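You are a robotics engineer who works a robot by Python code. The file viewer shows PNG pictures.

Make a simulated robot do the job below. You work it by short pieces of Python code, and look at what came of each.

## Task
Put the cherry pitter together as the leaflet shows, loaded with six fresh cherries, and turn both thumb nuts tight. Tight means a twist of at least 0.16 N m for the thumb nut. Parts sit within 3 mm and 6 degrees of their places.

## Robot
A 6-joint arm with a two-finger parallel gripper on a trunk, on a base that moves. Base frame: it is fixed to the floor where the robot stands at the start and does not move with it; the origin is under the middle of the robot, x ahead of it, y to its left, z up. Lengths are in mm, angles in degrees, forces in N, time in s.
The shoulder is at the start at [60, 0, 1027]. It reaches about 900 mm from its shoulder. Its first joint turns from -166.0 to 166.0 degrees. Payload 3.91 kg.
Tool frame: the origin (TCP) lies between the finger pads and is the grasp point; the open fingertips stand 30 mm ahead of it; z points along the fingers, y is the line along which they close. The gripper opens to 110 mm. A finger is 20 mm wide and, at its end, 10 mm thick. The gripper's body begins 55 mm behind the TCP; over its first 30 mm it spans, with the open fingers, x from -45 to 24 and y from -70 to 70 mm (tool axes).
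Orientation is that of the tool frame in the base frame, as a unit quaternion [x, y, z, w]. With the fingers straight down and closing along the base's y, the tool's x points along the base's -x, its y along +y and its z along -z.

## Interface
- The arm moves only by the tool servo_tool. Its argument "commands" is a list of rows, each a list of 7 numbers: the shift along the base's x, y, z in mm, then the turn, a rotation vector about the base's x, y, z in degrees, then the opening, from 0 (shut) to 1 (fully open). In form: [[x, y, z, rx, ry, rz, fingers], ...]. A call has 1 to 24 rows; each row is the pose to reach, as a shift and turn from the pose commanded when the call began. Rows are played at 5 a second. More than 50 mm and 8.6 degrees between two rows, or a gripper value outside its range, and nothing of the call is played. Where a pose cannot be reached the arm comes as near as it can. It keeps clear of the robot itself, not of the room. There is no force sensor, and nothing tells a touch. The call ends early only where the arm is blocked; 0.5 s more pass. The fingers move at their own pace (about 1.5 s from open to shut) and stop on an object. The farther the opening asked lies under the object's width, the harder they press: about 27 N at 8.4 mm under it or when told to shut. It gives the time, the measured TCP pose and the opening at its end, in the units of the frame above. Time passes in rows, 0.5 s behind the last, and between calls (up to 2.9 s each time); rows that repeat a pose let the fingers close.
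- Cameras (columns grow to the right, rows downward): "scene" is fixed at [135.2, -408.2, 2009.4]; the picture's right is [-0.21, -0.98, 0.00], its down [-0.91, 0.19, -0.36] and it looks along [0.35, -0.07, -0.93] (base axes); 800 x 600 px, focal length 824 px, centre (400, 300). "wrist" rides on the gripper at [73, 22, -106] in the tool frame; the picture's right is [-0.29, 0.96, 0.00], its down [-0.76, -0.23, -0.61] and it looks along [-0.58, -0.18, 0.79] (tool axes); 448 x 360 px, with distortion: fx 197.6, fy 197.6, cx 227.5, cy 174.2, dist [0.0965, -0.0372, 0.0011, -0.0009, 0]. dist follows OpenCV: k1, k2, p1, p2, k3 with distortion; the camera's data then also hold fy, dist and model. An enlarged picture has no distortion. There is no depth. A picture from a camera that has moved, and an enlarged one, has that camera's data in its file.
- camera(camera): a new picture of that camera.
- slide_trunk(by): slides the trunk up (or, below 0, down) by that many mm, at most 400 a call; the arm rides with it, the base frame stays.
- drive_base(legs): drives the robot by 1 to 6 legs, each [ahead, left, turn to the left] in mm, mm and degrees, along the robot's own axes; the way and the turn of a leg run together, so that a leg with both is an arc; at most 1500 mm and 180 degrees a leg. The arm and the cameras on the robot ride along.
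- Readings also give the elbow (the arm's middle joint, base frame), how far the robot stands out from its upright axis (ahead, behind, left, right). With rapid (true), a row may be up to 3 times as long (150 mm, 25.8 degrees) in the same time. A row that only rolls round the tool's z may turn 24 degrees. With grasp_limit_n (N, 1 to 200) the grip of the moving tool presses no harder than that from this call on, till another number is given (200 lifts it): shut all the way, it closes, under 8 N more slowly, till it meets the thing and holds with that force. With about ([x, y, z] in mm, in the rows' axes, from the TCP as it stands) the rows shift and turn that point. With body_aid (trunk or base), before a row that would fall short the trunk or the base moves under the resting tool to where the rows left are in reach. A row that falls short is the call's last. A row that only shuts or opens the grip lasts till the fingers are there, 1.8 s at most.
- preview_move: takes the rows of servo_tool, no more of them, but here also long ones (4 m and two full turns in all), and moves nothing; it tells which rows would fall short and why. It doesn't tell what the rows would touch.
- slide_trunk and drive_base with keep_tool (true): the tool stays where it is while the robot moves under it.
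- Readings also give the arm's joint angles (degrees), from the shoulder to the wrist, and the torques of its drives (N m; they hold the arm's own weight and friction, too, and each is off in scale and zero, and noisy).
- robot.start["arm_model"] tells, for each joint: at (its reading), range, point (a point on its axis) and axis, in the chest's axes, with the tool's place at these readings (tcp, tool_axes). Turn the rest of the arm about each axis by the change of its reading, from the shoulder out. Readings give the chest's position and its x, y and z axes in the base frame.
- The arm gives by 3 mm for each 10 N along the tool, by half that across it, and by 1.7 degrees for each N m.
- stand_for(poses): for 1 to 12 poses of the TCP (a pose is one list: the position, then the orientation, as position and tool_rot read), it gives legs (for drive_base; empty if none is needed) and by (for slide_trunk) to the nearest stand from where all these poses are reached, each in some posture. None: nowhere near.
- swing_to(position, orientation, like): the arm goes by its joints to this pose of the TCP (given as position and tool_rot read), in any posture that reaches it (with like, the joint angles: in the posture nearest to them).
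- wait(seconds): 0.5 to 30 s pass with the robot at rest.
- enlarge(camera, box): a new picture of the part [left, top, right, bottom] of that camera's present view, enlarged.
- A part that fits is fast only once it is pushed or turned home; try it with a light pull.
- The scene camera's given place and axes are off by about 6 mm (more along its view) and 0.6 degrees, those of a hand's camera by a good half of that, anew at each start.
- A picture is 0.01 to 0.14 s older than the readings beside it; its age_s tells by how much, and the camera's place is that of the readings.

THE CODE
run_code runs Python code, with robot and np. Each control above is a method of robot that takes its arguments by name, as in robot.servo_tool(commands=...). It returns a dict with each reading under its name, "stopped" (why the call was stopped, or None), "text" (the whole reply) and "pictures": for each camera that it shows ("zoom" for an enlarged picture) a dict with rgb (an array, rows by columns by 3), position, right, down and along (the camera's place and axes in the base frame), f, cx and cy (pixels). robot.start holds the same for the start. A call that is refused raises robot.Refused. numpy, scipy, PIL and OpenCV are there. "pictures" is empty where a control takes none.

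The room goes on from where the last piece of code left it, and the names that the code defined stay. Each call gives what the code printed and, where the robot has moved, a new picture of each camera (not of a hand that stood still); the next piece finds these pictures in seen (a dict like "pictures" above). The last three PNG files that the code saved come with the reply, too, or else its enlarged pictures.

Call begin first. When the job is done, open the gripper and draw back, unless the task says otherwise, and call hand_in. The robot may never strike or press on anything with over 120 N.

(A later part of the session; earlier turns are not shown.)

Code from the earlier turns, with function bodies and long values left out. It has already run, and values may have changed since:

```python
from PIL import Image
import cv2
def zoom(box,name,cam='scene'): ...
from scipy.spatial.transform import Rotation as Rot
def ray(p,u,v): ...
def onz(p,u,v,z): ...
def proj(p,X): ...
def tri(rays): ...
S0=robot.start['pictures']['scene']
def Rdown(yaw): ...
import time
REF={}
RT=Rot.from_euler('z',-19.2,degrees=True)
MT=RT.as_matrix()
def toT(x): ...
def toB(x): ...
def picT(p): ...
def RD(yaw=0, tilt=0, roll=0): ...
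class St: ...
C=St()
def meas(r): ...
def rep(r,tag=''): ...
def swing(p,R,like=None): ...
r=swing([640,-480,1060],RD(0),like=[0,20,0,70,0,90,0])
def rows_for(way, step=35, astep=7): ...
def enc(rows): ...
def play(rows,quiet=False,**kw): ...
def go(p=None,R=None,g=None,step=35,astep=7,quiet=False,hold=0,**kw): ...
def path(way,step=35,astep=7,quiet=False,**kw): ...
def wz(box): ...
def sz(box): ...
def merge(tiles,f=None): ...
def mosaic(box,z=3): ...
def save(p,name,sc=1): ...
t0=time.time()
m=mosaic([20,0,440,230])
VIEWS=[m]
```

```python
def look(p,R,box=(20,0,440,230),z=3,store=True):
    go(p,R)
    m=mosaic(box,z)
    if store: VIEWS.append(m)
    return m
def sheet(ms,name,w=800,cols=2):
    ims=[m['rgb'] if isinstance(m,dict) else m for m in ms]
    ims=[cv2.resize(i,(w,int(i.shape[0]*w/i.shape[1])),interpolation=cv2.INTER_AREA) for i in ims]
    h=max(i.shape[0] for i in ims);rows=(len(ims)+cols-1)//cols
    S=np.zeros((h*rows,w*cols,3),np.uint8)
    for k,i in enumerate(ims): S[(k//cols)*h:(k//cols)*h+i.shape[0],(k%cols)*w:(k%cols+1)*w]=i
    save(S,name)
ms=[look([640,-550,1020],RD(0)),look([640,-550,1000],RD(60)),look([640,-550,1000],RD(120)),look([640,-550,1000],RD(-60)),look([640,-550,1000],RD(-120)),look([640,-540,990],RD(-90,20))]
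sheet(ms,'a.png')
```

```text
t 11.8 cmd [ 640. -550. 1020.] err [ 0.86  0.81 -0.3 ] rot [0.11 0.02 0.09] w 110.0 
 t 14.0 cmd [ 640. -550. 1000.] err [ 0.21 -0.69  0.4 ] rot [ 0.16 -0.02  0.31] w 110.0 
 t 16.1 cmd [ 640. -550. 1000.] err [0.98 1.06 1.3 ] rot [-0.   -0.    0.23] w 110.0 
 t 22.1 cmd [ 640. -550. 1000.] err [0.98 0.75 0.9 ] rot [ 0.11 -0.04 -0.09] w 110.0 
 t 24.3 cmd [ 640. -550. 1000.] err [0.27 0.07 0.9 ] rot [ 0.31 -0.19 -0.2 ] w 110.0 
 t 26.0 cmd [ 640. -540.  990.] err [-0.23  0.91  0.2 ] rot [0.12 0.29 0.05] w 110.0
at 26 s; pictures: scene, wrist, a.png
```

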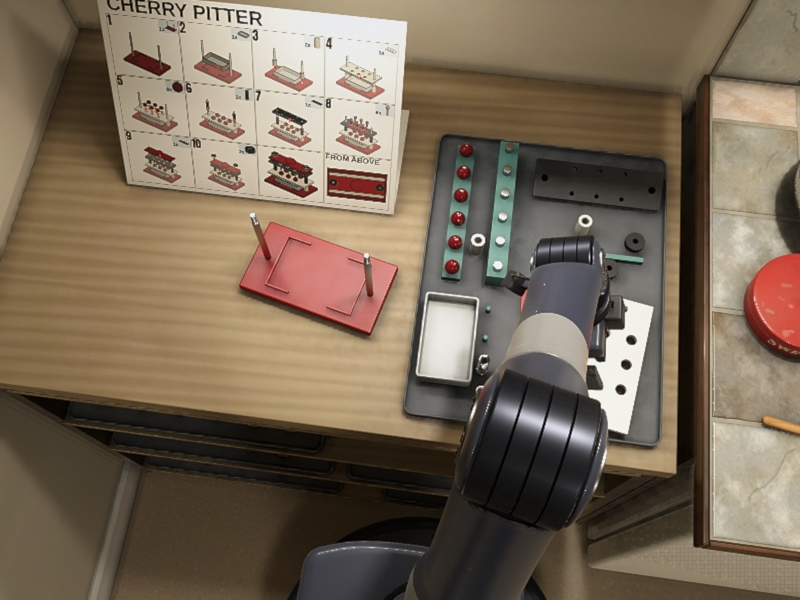

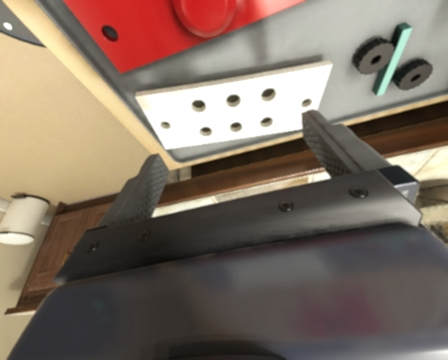

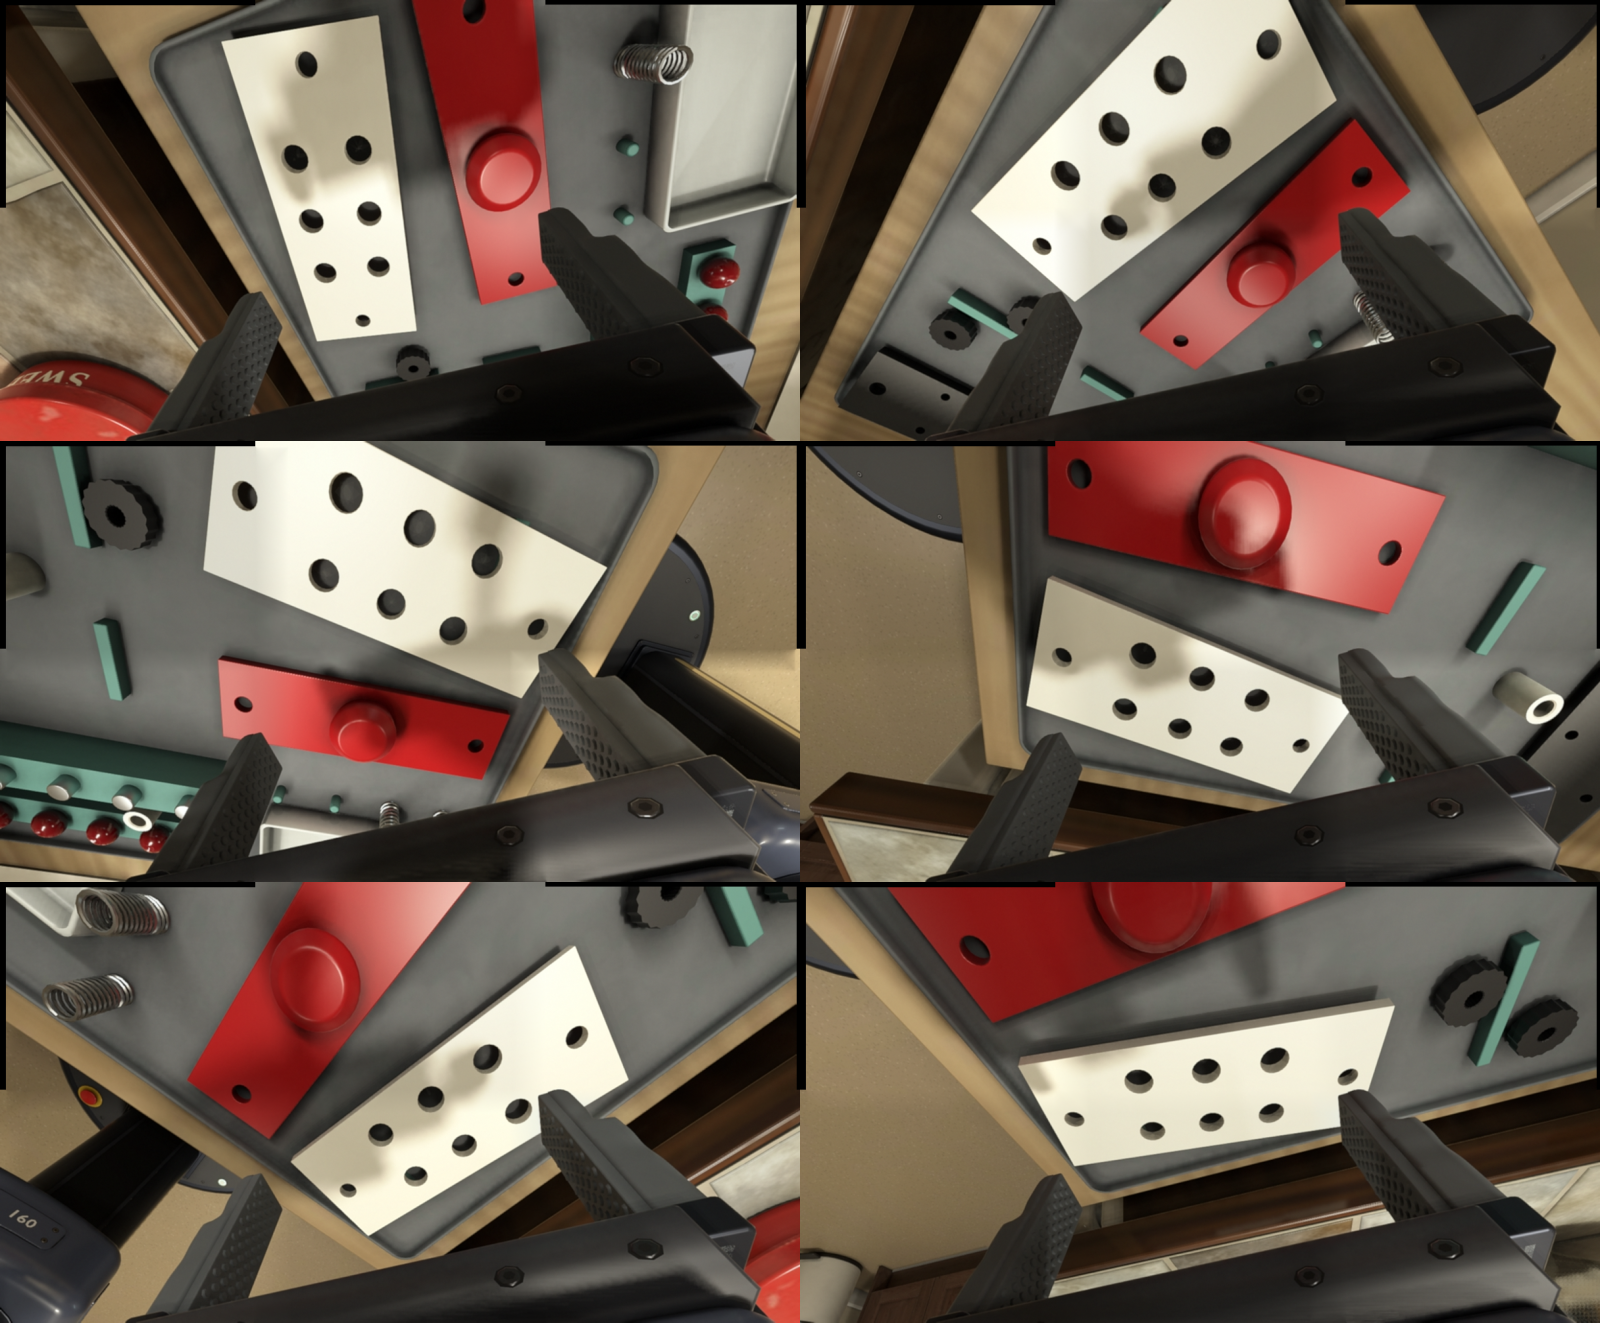

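```python
S0T=picT(S0)
o,d=ray(S0T,253,215);t=(np.array([739,-79])-o[:2])@d[:2]/(d[:2]@d[:2]);print('post top',o+t*d)
go([640,-500,1020],RD(0))
ms=[look([630,-400,1010],RD(0)),look([640,-400,1000],RD(90)),look([780,-420,1010],RD(0)),look([870,-420,1000],RD(0,10)),look([850,-560,990],RD(0,10)),look([800,-560,1000],RD(-90))]
sheet(ms,'a.png')
go([700,-400,1080],RD(-90))
ms=[look([720,-160,1080],RD(-90)),look([720,-160,1070],RD(-30)),look([720,-160,1070],RD(30)),look([720,-160,1080],RD(90)),look([690,-160,1070],RD(-14,15)),look([640,-350,1070],RD(0))]
sheet(ms,'b.png')
```

```text
post top [ 739.64  -80.18 1010.97]
 t 29.4 cmd [ 640. -500. 1020.] err [ 1.01 -1.28  1.2 ] rot [-0.11 -0.02 -0.14] w 110.0 
 t 30.4 cmd [ 630. -400. 1010.] err [0.15 1.05 1.4 ] rot [-0.25  0.07  0.2 ] w 110.0 
 t 33.5 cmd [ 640. -400. 1000.] err [ 0.23 -0.21  1.  ] rot [-0.12  0.23 -0.08] w 110.0 
 t 36.7 cmd [ 780. -420. 1010.] err [-0.14  0.75  0.4 ] rot [0.07 0.25 0.09] w 110.0 
 t 37.8 cmd [ 870. -420. 1000.] err [ 0.7  -0.44  0.1 ] rot [0.04 0.11 0.01] w 110.0 
 t 39.3 cmd [ 850. -560.  990.] err [ 1.    0.02 -0.1 ] rot [0.17 0.02 0.03] w 110.0 
 t 42.3 cmd [ 800. -560. 1000.] err [-0.13 -0.64 -0.2 ] rot [0.07 0.09 0.08] w 110.0 
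 t 44.1 cmd [ 700. -400. 1080.] err [ 0.85  0.25 -1.  ] rot [-0.19  0.13  0.24] w 110.0 
 t 46.6 cmd [ 720. -160. 1080.] err [ 1.8  0.5 -0.5] rot [-0.03  0.16  0.24] w 110.0 
 t 48.8 cmd [ 720. -160. 1070.] err [0.8  0.05 0.1 ] rot [-0.01 -0.11  0.02] w 110.0 
 t 51.0 cmd [ 720. -160. 1070.] err [ 1.05 -0.39 -0.4 ] rot [-0.14  0.31  0.34] w 110.0 
 t 53.2 cmd [ 720. -160. 1080.] err [-0.72  0.15 -0.1 ] rot [-0.12  0.23  0.14] w 110.0 
 t 56.5 cmd [ 690. -160. 1070.] err [-0.19 -0.37  0.8 ] rot [-0.4   0.1  -0.25] w 110.0 
 t 58.7 cmd [ 640. -350. 1070.] err [ 0.33 -1.25  1.3 ] rot [ 0.15 -0.21 -0.03] w 110.0
at 59 s; pictures: scene, wrist, a.png, b.png
```

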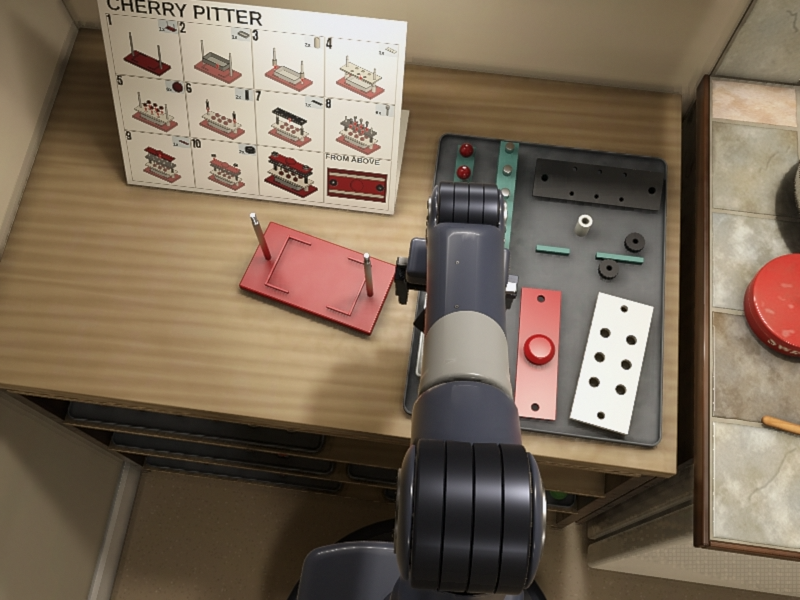

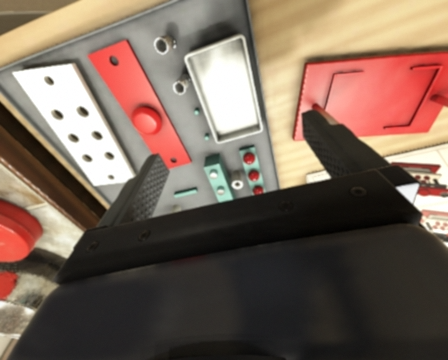

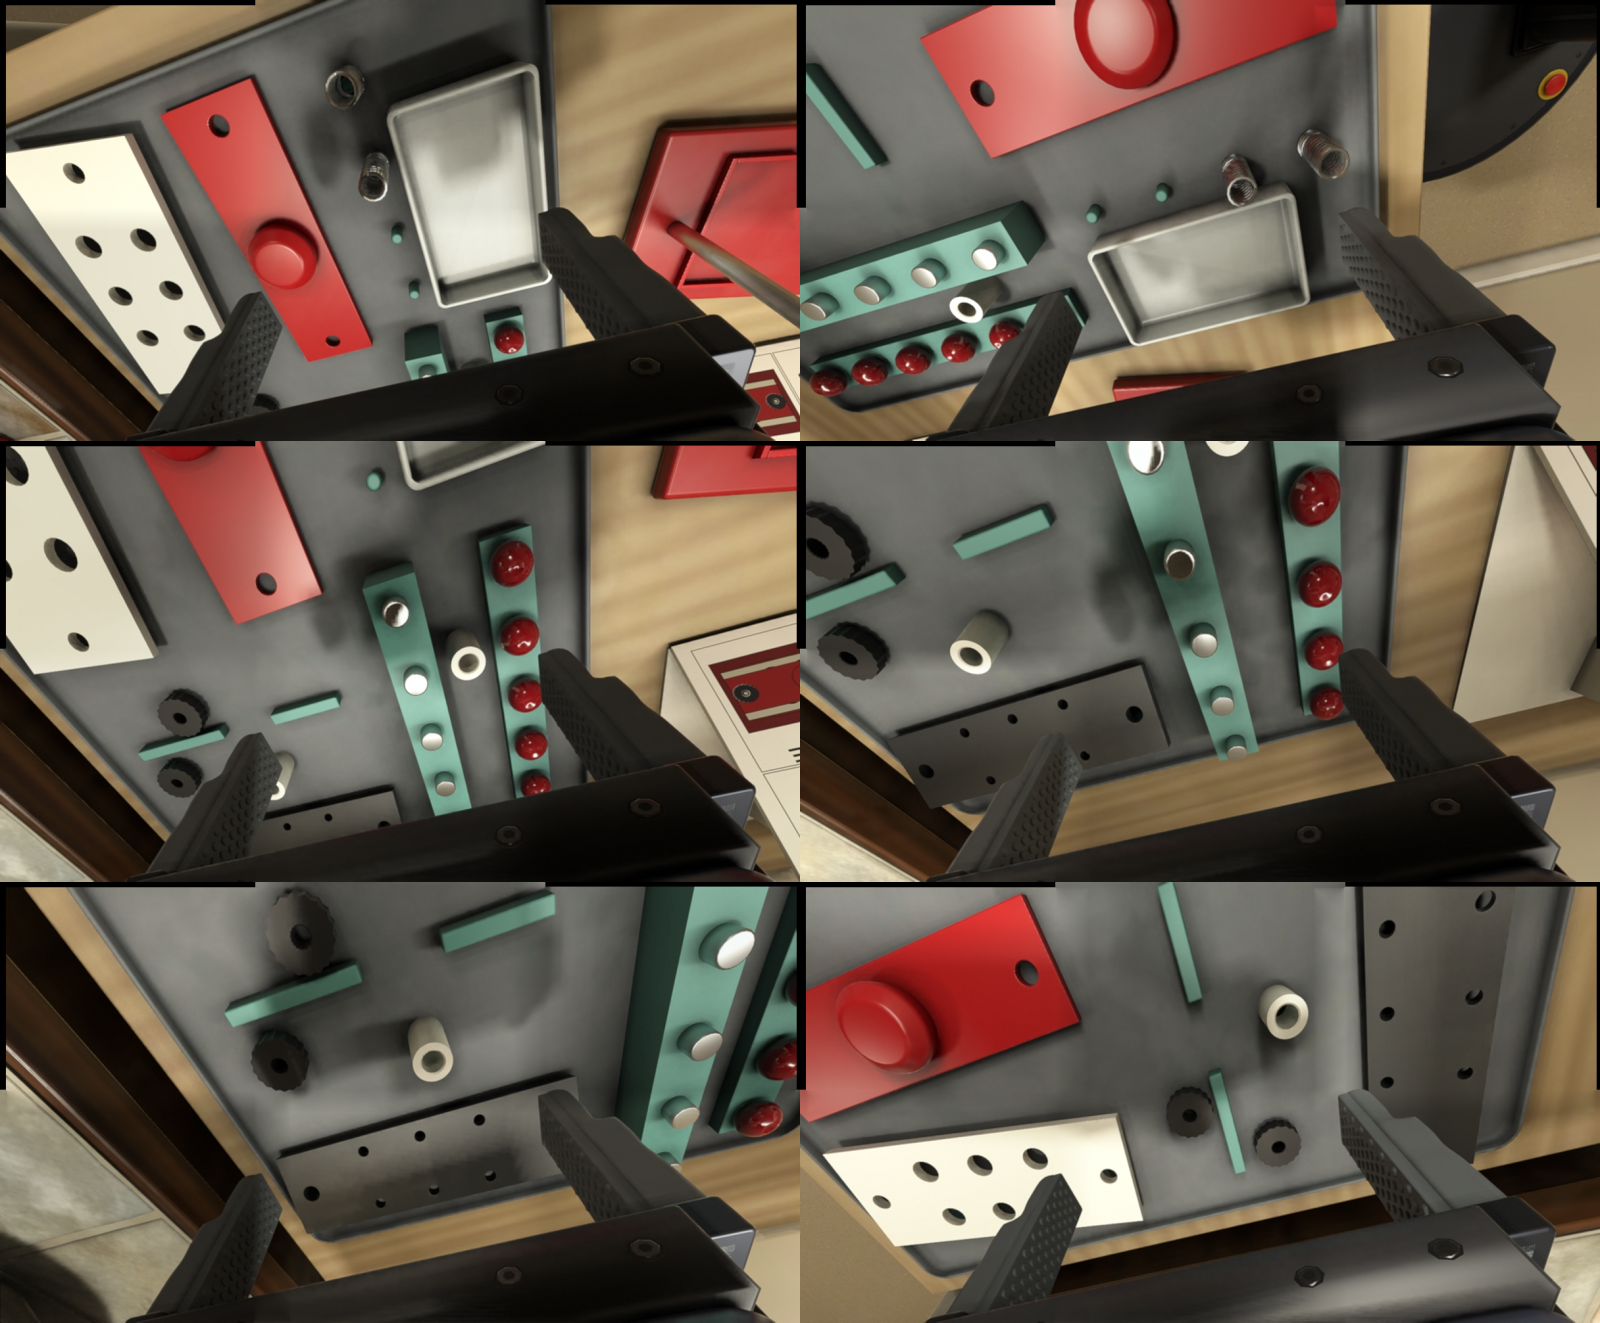

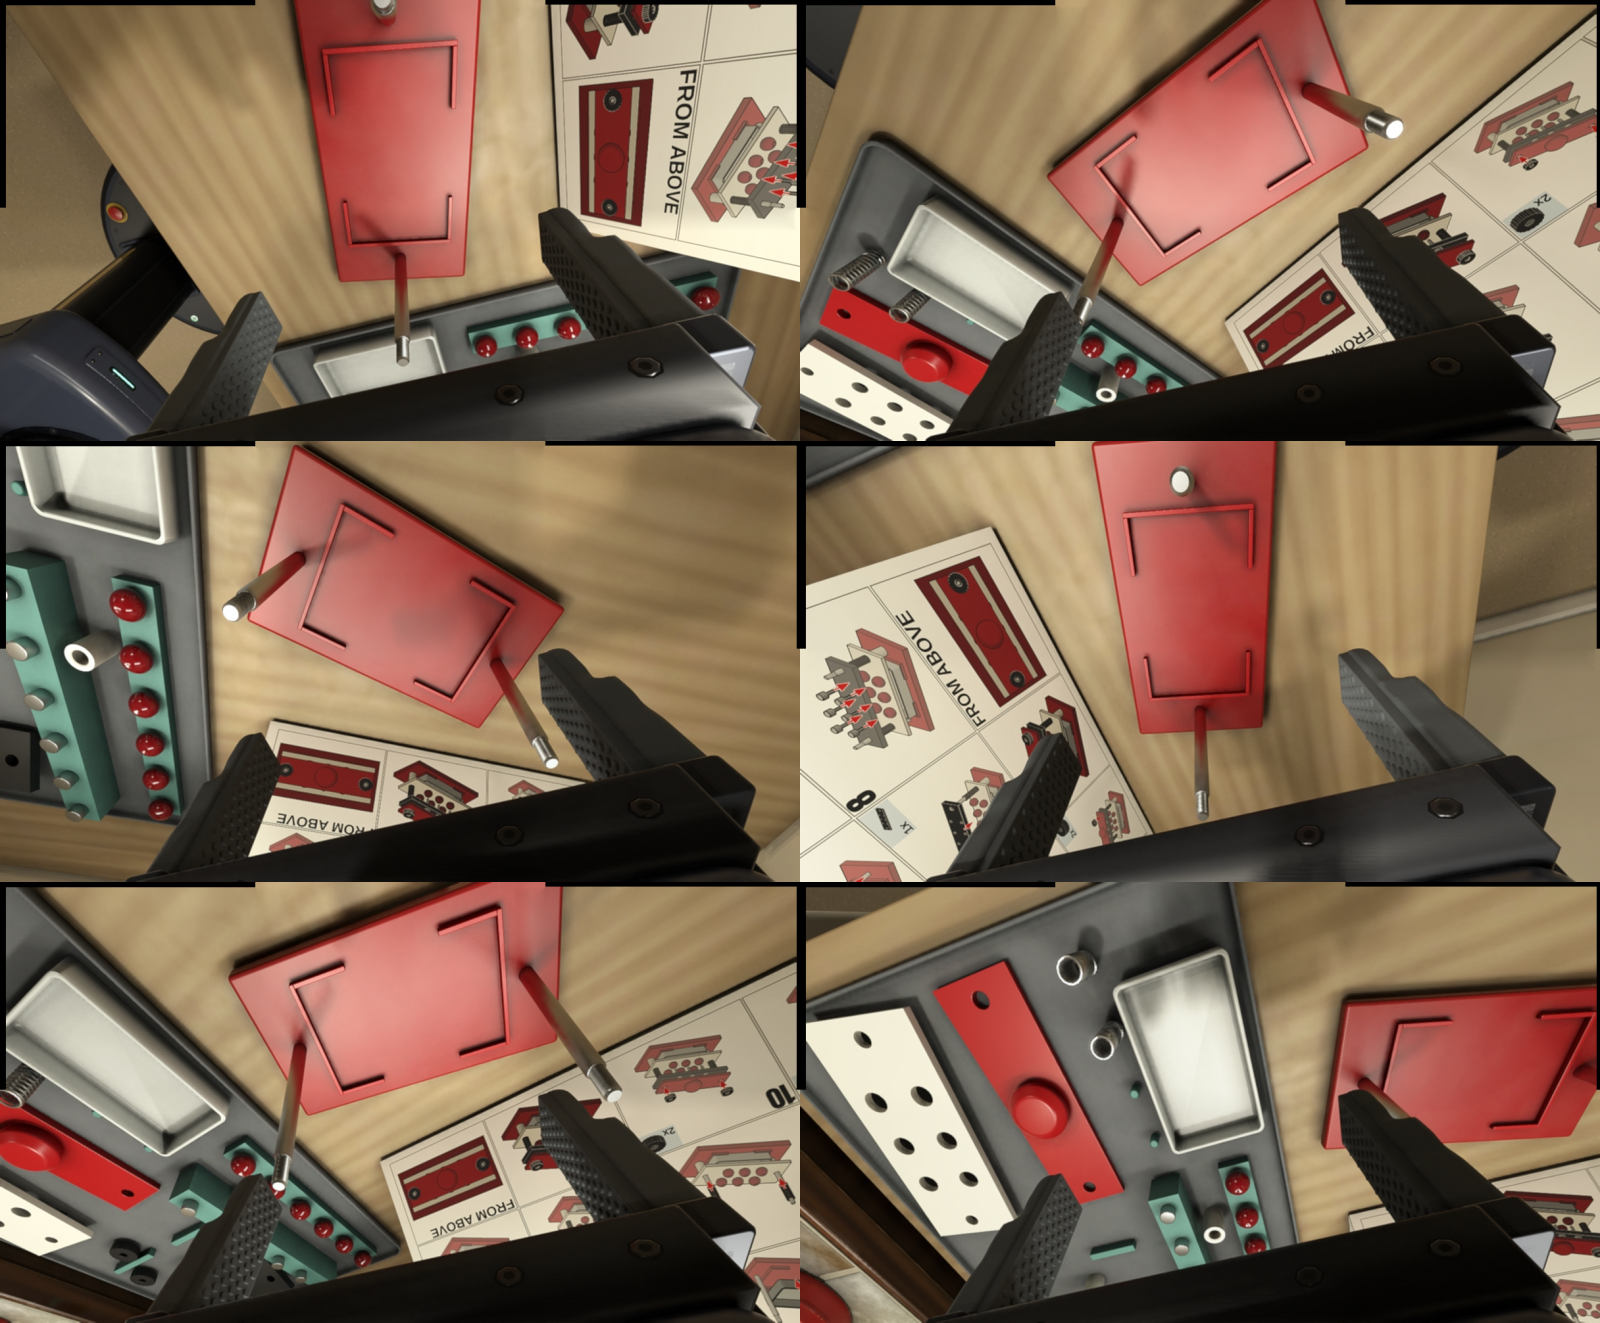

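```python
from scipy.optimize import least_squares
from scipy import ndimage as ndi
import scipy.sparse as sp
# nominal hand-eye from given data
ts=[];Rs=[]
for m in VIEWS:
    Rc=Rot.from_matrix(np.stack([m['right'],m['down'],m['along']],1))
    ts.append(m['mes'][1].inv().apply(m['position']-m['mes'][0]));Rs.append((m['mes'][1].inv()*Rc).as_quat())
ts=np.array(ts);HR0=Rot.from_quat(Rs).mean();Ht0=ts.mean(0);print(Ht0,ts.std(0),np.degrees((HR0.inv()*Rot.from_quat(Rs)).as_rotvec()).std(0))
SM=merge([picT(p) for p in REF.values()],f=824*5);print(SM['rgb'].shape)
def setcam(m,he,d=np.zeros(6)):
    p,R=m['cmd'];p=p+d[:3];R=Rot.from_rotvec(np.radians(d[3:]))*R
    M=(R*HR0*Rot.from_rotvec(np.radians(he[3:]))).as_matrix()
    return dict(m,position=p+R.apply(Ht0+he[:3]),right=M[:,0],down=M[:,1],along=M[:,2])
SCR=Rot.from_matrix(np.stack([S0T['right'],S0T['down'],S0T['along']],1))
def setscene(m,d):
    M=(SCR*Rot.from_rotvec(np.radians(d[3:]))).as_matrix()
    return dict(m,position=S0T['position']+d[:3],right=M[:,0],down=M[:,1],along=M[:,2])
def sh(v,x,y):
    k=(v-1)%6;s=VIEWS[v]['rgb'].shape[1]/800
    return (v,(x-800*(k%2)+.5)*s-.5,(y-441*(k//2)+.5)*s-.5)
OBS={'A':[sh(1,222,42),sh(3,607,568),sh(4,1027,705),sh(5,370,1235),sh(6,1074,1166),('s',627,433)],
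'B':[sh(1,378,15),sh(2,1336,100),sh(6,1020,1064),('s',570.3,418)],
'C':[sh(1,416,331),sh(2,1075,302),sh(3,204,570),sh(5,575,946),sh(6,1394,1006),('s',599.5,292.5)],
'D':[sh(1,317,341),sh(2,971,210),sh(4,1291,793),sh(5,628,1080),('s',653.4,307)],
'wn':[sh(1,307,64),sh(2,1269,45),sh(3,537,629),sh(4,1062,657),sh(5,348,1190),sh(6,1074,1119),('s',601,415.3)],
'wf':[sh(1,362,320),sh(2,1041,245),sh(3,244,495),sh(4,1301,746),sh(5,576,1036),sh(6,1347,1076),('s',624.3,308.8)],
'rn':[sh(2,1361,177),sh(3,475,746),sh(4,1079,474),sh(5,241,1094),sh(6,975,950),sh(7,219,125),('s',535.2,407.2)],
'rf':[sh(1,515,279),sh(2,1181,341),sh(3,243,704),sh(4,1390,552),sh(7,333,341),sh(8,982,93),sh(9,266,583),sh(12,1026,972),('s',541,298.6)],
'pL':[sh(14,1395,129),sh(15,551,763),sh(16,1202,816),sh(17,614,1097),('s',252.8,214.8)],
'pR':[sh(13,402,361),sh(15,231,612),sh(16,1180,481),sh(17,278,1186),('s',366.6,255.4)],
'sp1':[sh(8,965,309),sh(9,468,662),sh(14,1106,394),sh(15,79,657),sh(18,1214,1234),('s',478.2,240)],
'sp2':[sh(4,1544,708),sh(10,970,656),sh(11,432,1061),sh(12,1287,1016),('s',585.3,220.9)],
'bl':[sh(10,1134,714),('s',544.4,177.7)],
'br':[sh(10,926,771),sh(11,311,1193),sh(2,877,388),('s',651.9,190.5)],
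'n1':[sh(10,849,658),sh(11,279,1064),sh(12,1278,1147),sh(2,949,333),('s',635.4,241)],
'n2':[sh(3,115,516),sh(11,301,935),sh(12,1190,1115),sh(1,412,368),('s',609.2,267.8)],
}
names=list(OBS)
def cams(x): return {**{i:setcam(VIEWS[i],x[:6]) for i in range(len(VIEWS))},'s':setscene(S0T,x[6:12])}
cm=cams(np.zeros(12));X0=np.array([tri([ray(cm[v],a,b) for v,a,b in OBS[n]])[0] for n in names])
def res(x):
    cm=cams(x);X=x[12:].reshape(-1,3);o=[x[:3]/4,x[3:6]/.4,x[6:9]/8,x[9:12]/.6]
    for n,Xi in zip(names,X):
        for v,a,b in OBS[n]: o.append((proj(cm[v],Xi)-[a,b])/(.4 if v=='s' else 2))
    return np.concatenate(o)
s=least_squares(res,np.r_[np.zeros(12),X0.ravel()],loss='soft_l1');print(s.x[:12],np.sqrt(np.mean(s.fun**2)))
HE=s.x[:6].copy();SD=s.x[6:12].copy();PT=dict(zip(names,s.x[12:].reshape(-1,3)))
for n in names: print(n,PT[n])
save(SM,'a.png',.6)
```

```text
[  72.76   21.7  -105.34] [0.96 1.21 0.66] [0.06 0.07 0.06]
(1619, 2309, 3)
[ 0.26  0.22 -2.91  0.25 -0.18  0.05  7.53  3.92 -7.14  0.06 -0.21 -0.2 ] 0.7634256022566003
A [ 543.36 -612.35  883.86]
B [ 555.76 -534.36  880.79]
C [ 744.98 -565.37  886.1 ]
D [ 732.28 -643.29  885.75]
wn [ 563.98 -575.72  882.95]
wf [ 724.85 -602.22  884.23]
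rn [ 566.7  -486.82  870.11]
rf [ 730.58 -483.34  871.41]
pL [ 741.94  -74.11 1015.04]
pR [ 702.93 -233.61 1014.42]
sp1 [ 801.15 -381.96  896.84]
sp2 [ 853.19 -537.09  895.73]
bl [ 921.91 -472.22  890.4 ]
br [ 922.72 -636.87  887.06]
n1 [ 838.33 -616.71  877.97]
n2 [ 789.01 -578.9   878.76]
at 59 s; pictures: a.png
```

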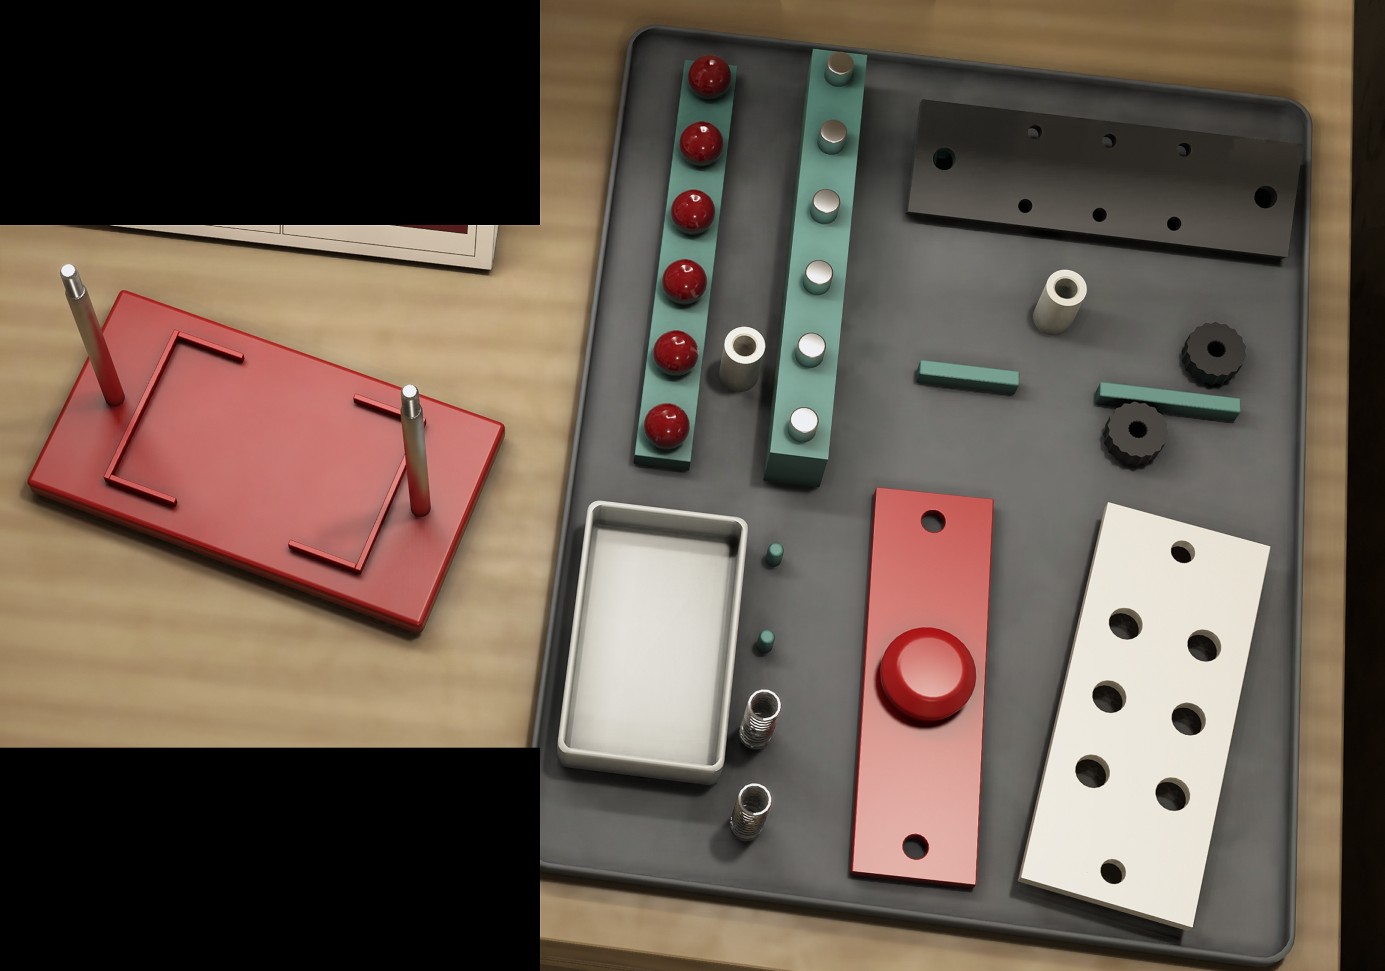

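```python
EZ=np.array([0,0,1.])
def circ(c,r,n=24,M=np.eye(3),a0=0,a1=360):
    a=np.radians(np.linspace(a0,a1,n,endpoint=False))
    return np.asarray(c)+r*np.stack([np.cos(a),np.sin(a),0*a],1)@M.T, np.stack([-np.sin(a),np.cos(a),0*a],1)@M.T
def seg(a,b,n=12,m=.06):
    a=np.asarray(a,float);b=np.asarray(b,float);t=np.linspace(m,1-m,n)[:,None]
    return a+(b-a)*t,np.tile((b-a)/np.linalg.norm(b-a),(n,1))
def cat(l): return np.concatenate([a for a,b in l]),np.concatenate([b for a,b in l])
def RM(q): return Rot.from_euler('xyz',[q.get('rx',0),q.get('ry',0),q.get('yaw',0)],degrees=True).as_matrix()
def place(q,l):
    X,T=cat(l);M=RM(q);return X@M.T+[q['x'],q['y'],q['z']],T@M.T
def rect(L,W,z=0,n=(16,8),m=.06):
    a,b=L/2,W/2
    return [seg([-a,b,z],[a,b,z],n[0],m),seg([-a,-b,z],[a,-b,z],n[0],m),seg([a,-b,z],[a,b,z],n[1],m),seg([-a,-b,z],[-a,b,z],n[1],m)]
def f_plate(q,o):
    l=rect(q['L'],q['W'])+[circ([s*q['d'],0,0],q['r'],20) for s in(-1,1)]
    if 'hx' in q: l+=[circ([i*q['hx'],j*q['hy'],0],q['hr'],16) for i in(-1,0,1) for j in(-1,1)]
    return place(q,l)
def f_ring(q,o): return place(q,[circ([0,0,0],q[k],28) for k in('r','r2') if k in q])
def f_sph(q,o):
    c=np.array([q['x'],q['y'],q['z']]);d=c-o;D=np.linalg.norm(d);d/=D
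    a=np.cross(d,[1,0,0.]);a/=np.linalg.norm(a);M=np.stack([a,np.cross(d,a),d],1)
    return circ(c-d*q['r']**2/D,q['r']*np.sqrt(1-(q['r']/D)**2),28,M)
def sil(c0,c1,r,o,n=10):
    c0=np.asarray(c0,float);c1=np.asarray(c1,float);ax=(c1-c0)/np.linalg.norm(c1-c0)
    d=o-c0;d=d-ax*(d@ax);D=max(np.linalg.norm(d),r*1.01);d/=np.linalg.norm(d);s=np.cross(ax,d);k=r/D
    return [seg(c0+r*(d*k+e*s*np.sqrt(1-k*k)),c1+r*(d*k+e*s*np.sqrt(1-k*k)),n) for e in(-1,1)]
def f_post(q,o):
    c=np.array([q['x'],q['y'],q['z']]);ax=RM(q)[:,2]
    return cat([circ(c,q['r'],20)]+sil(c-ax*q.get('h0',25),c-ax*q.get('h1',100),q['R'],o,12))
def f_rect(q,o): return place(q,rect(q['L'],q['W'],m=.12))
def prep(m):
    if 'g' not in m:
        im=m['rgb'].astype(np.float32);m['g']=cv2.GaussianBlur(np.sqrt(im+4)*16,(0,0),0.9)
        m['bad']=cv2.dilate((m['rgb'].max(2)==0).astype(np.uint8),np.ones((9,9),np.uint8))>0 if m.get('usebad',True) else np.zeros(im.shape[:2],bool)
    return m
# gripper mask in normalised camera coordinates (open fingers)
m0=VIEWS[0]
GP=(np.array([(185,671),(222,655),(300,520),(335,500),(365,445),(400,438),(435,495),(390,622),(895,510),(812,385),(812,318),(865,310),(905,355),(945,355),(1075,475),(1100,475),(1156,525),(1156,671),(1156,1200),(0,1200)],float)-[m0['cx'],m0['cy']])/m0['f']
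def gripmask(m,poly=None):
    prep(m);mk=np.zeros(m['bad'].shape,np.uint8);cv2.fillPoly(mk,[((GP if poly is None else poly)*m['f']+[m['cx'],m['cy']]).astype(np.int32)],1);m['bad']=m['bad']|(mk>0)
def edges(m,X,T,rng,minstr=4):
    zc=(X-m['position'])@m['along']
    uv=proj(m,X);t=proj(m,X+T*.1)-uv;t/=np.linalg.norm(t,axis=1,keepdims=True)+1e-12;n=np.stack([-t[:,1],t[:,0]],1)
    H,Wd=m['bad'].shape
    ok=(zc>20)&(uv[:,0]>rng+3)&(uv[:,0]<Wd-rng-4)&(uv[:,1]>rng+3)&(uv[:,1]<H-rng-4)
    idx=np.nonzero(ok)[0];idx=idx[~m['bad'][uv[idx,1].astype(int),uv[idx,0].astype(int)]]
    if len(idx)==0: return idx,np.zeros((0,2)),np.zeros((0,2))
    s=np.arange(-rng-1,rng+1.01,.5);pr=0
    for o in(-1,0,1):
        q=uv[idx,None]+n[idx,None]*s[None,:,None]+o*t[idx,None]
        pr=pr+cv2.remap(m['g'],q[...,0].astype(np.float32),q[...,1].astype(np.float32),cv2.INTER_CUBIC)/3
    pr=(pr/16)**2   # back to the picture's values
    g=np.linalg.norm(pr[:,2:]-pr[:,:-2],axis=2)/np.sqrt(3);ss=s[1:-1]
    rel=np.sqrt(128/(pr[:,1:-1].mean(2)+10))
    pk=(g[:,1:-1]>=g[:,:-2])&(g[:,1:-1]>g[:,2:])
    sc=np.where(pk,np.sqrt(g[:,1:-1]*rel[:,1:-1])*np.exp(-.5*(ss[1:-1]/(rng*.7))**2),0);k=sc.argmax(1)+1;i=np.arange(len(idx))
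    a,b,c=g[i,k-1],g[i,k],g[i,k+1];off=ss[k]+.25*(a-c)/np.minimum(a-2*b+c,-1e-6)
    good=(sc.max(1)>0)&(b*rel[i,k]>minstr)
    return idx[good],(uv[idx]+n[idx]*off[:,None])[good],n[idx][good]
def overlay(m,objs,col=(0,255,0),sc=1,crop=None):
    im=m['rgb'] if sc==1 else cv2.resize(m['rgb'],None,fx=sc,fy=sc,interpolation=cv2.INTER_CUBIC)
    im=im.copy()
    for f,q in objs:
        X,_=f(q,m['position']);X=X[(X-m['position'])@m['along']>20]
        for a in (proj(m,X)+.5)*sc-.5:
            if abs(a).max()<9000: cv2.circle(im,(int(round(a[0]*8)),int(round(a[1]*8))),10,col,-1,cv2.LINE_AA,3)
    return im
for m in VIEWS: gripmask(m)
prep(SM)
sm=setscene(SM,SD)
def at(x,y,z): return onz(sm,(x+.5)/.6-.5,(y+.5)/.6-.5,z)
def xyz(X): return dict(x=X[0],y=X[1],z=X[2])
def two(a,b): 
    d=b-a;return dict(xyz((a+b)/2),yaw=np.degrees(np.arctan2(d[1],d[0])),rx=0,ry=0)
OB={}
OB['white']=(f_plate,dict(two(PT['wn'],PT['wf']),L=192,W=79,d=82,r=6,hx=36,hy=19.5,hr=8))
OB['red']=(f_plate,dict(two(PT['rn'],PT['rf']),L=194,W=59,d=82,r=6))
OB['black']=(f_plate,dict(two(at(1265,196,888),at(944,158,888)),L=194,W=59,d=82,r=5.7,hx=38,hy=19.5,hr=3.6))
for k in('sp1','sp2'): OB[k]=(f_ring,dict(xyz(PT[k]),r=10))
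for k in('n1','n2'): OB[k]=(f_ring,dict(xyz(PT[k]),r=4.3))
for i,a in enumerate([(709,75),(701,143),(693,211),(684,281),(675,352),(667,426)]): OB['ch%d'%i]=(f_sph,dict(xyz(at(*a,885)),r=11))
for i,a in enumerate([(840,63),(833,131),(826,201),(819,273),(812,346),(804,421)]): OB['pin%d'%i]=(f_ring,dict(xyz(at(*a,915)),r=6.5))
for k,a in dict(s1=(763,707),s2=(753,800)).items(): OB[k]=(f_ring,dict(xyz(at(*a,910)),r=8))
for k in('pL','pR'): OB[k]=(f_post,dict(xyz(PT[k]),r=3.2,R=5,rx=0,ry=0))
a=[at(589,501,890),at(748,518,890),at(724,773,890),at(557,755,890)]
OB['dish']=(f_rect,dict(two((a[2]+a[3])/2,(a[0]+a[1])/2),L=np.linalg.norm(a[1]-a[2]),W=np.linalg.norm(a[1]-a[0])))
a=[at(122,290,873),at(505,425,873),at(420,627,873),at(27,483,873)]
OB['base']=(f_rect,dict(two((a[1]+a[2])/2,(a[0]+a[3])/2),L=np.linalg.norm(a[1]-a[0]),W=np.linalg.norm(a[1]-a[2])))
save(overlay(sm,OB.values()),'a.png',.6)
sheet([overlay(setcam(VIEWS[i],HE),OB.values()) for i in(2,7,8,10,15,17)],'b.png')
```

```text
at 59 s; pictures: a.png, b.png
```

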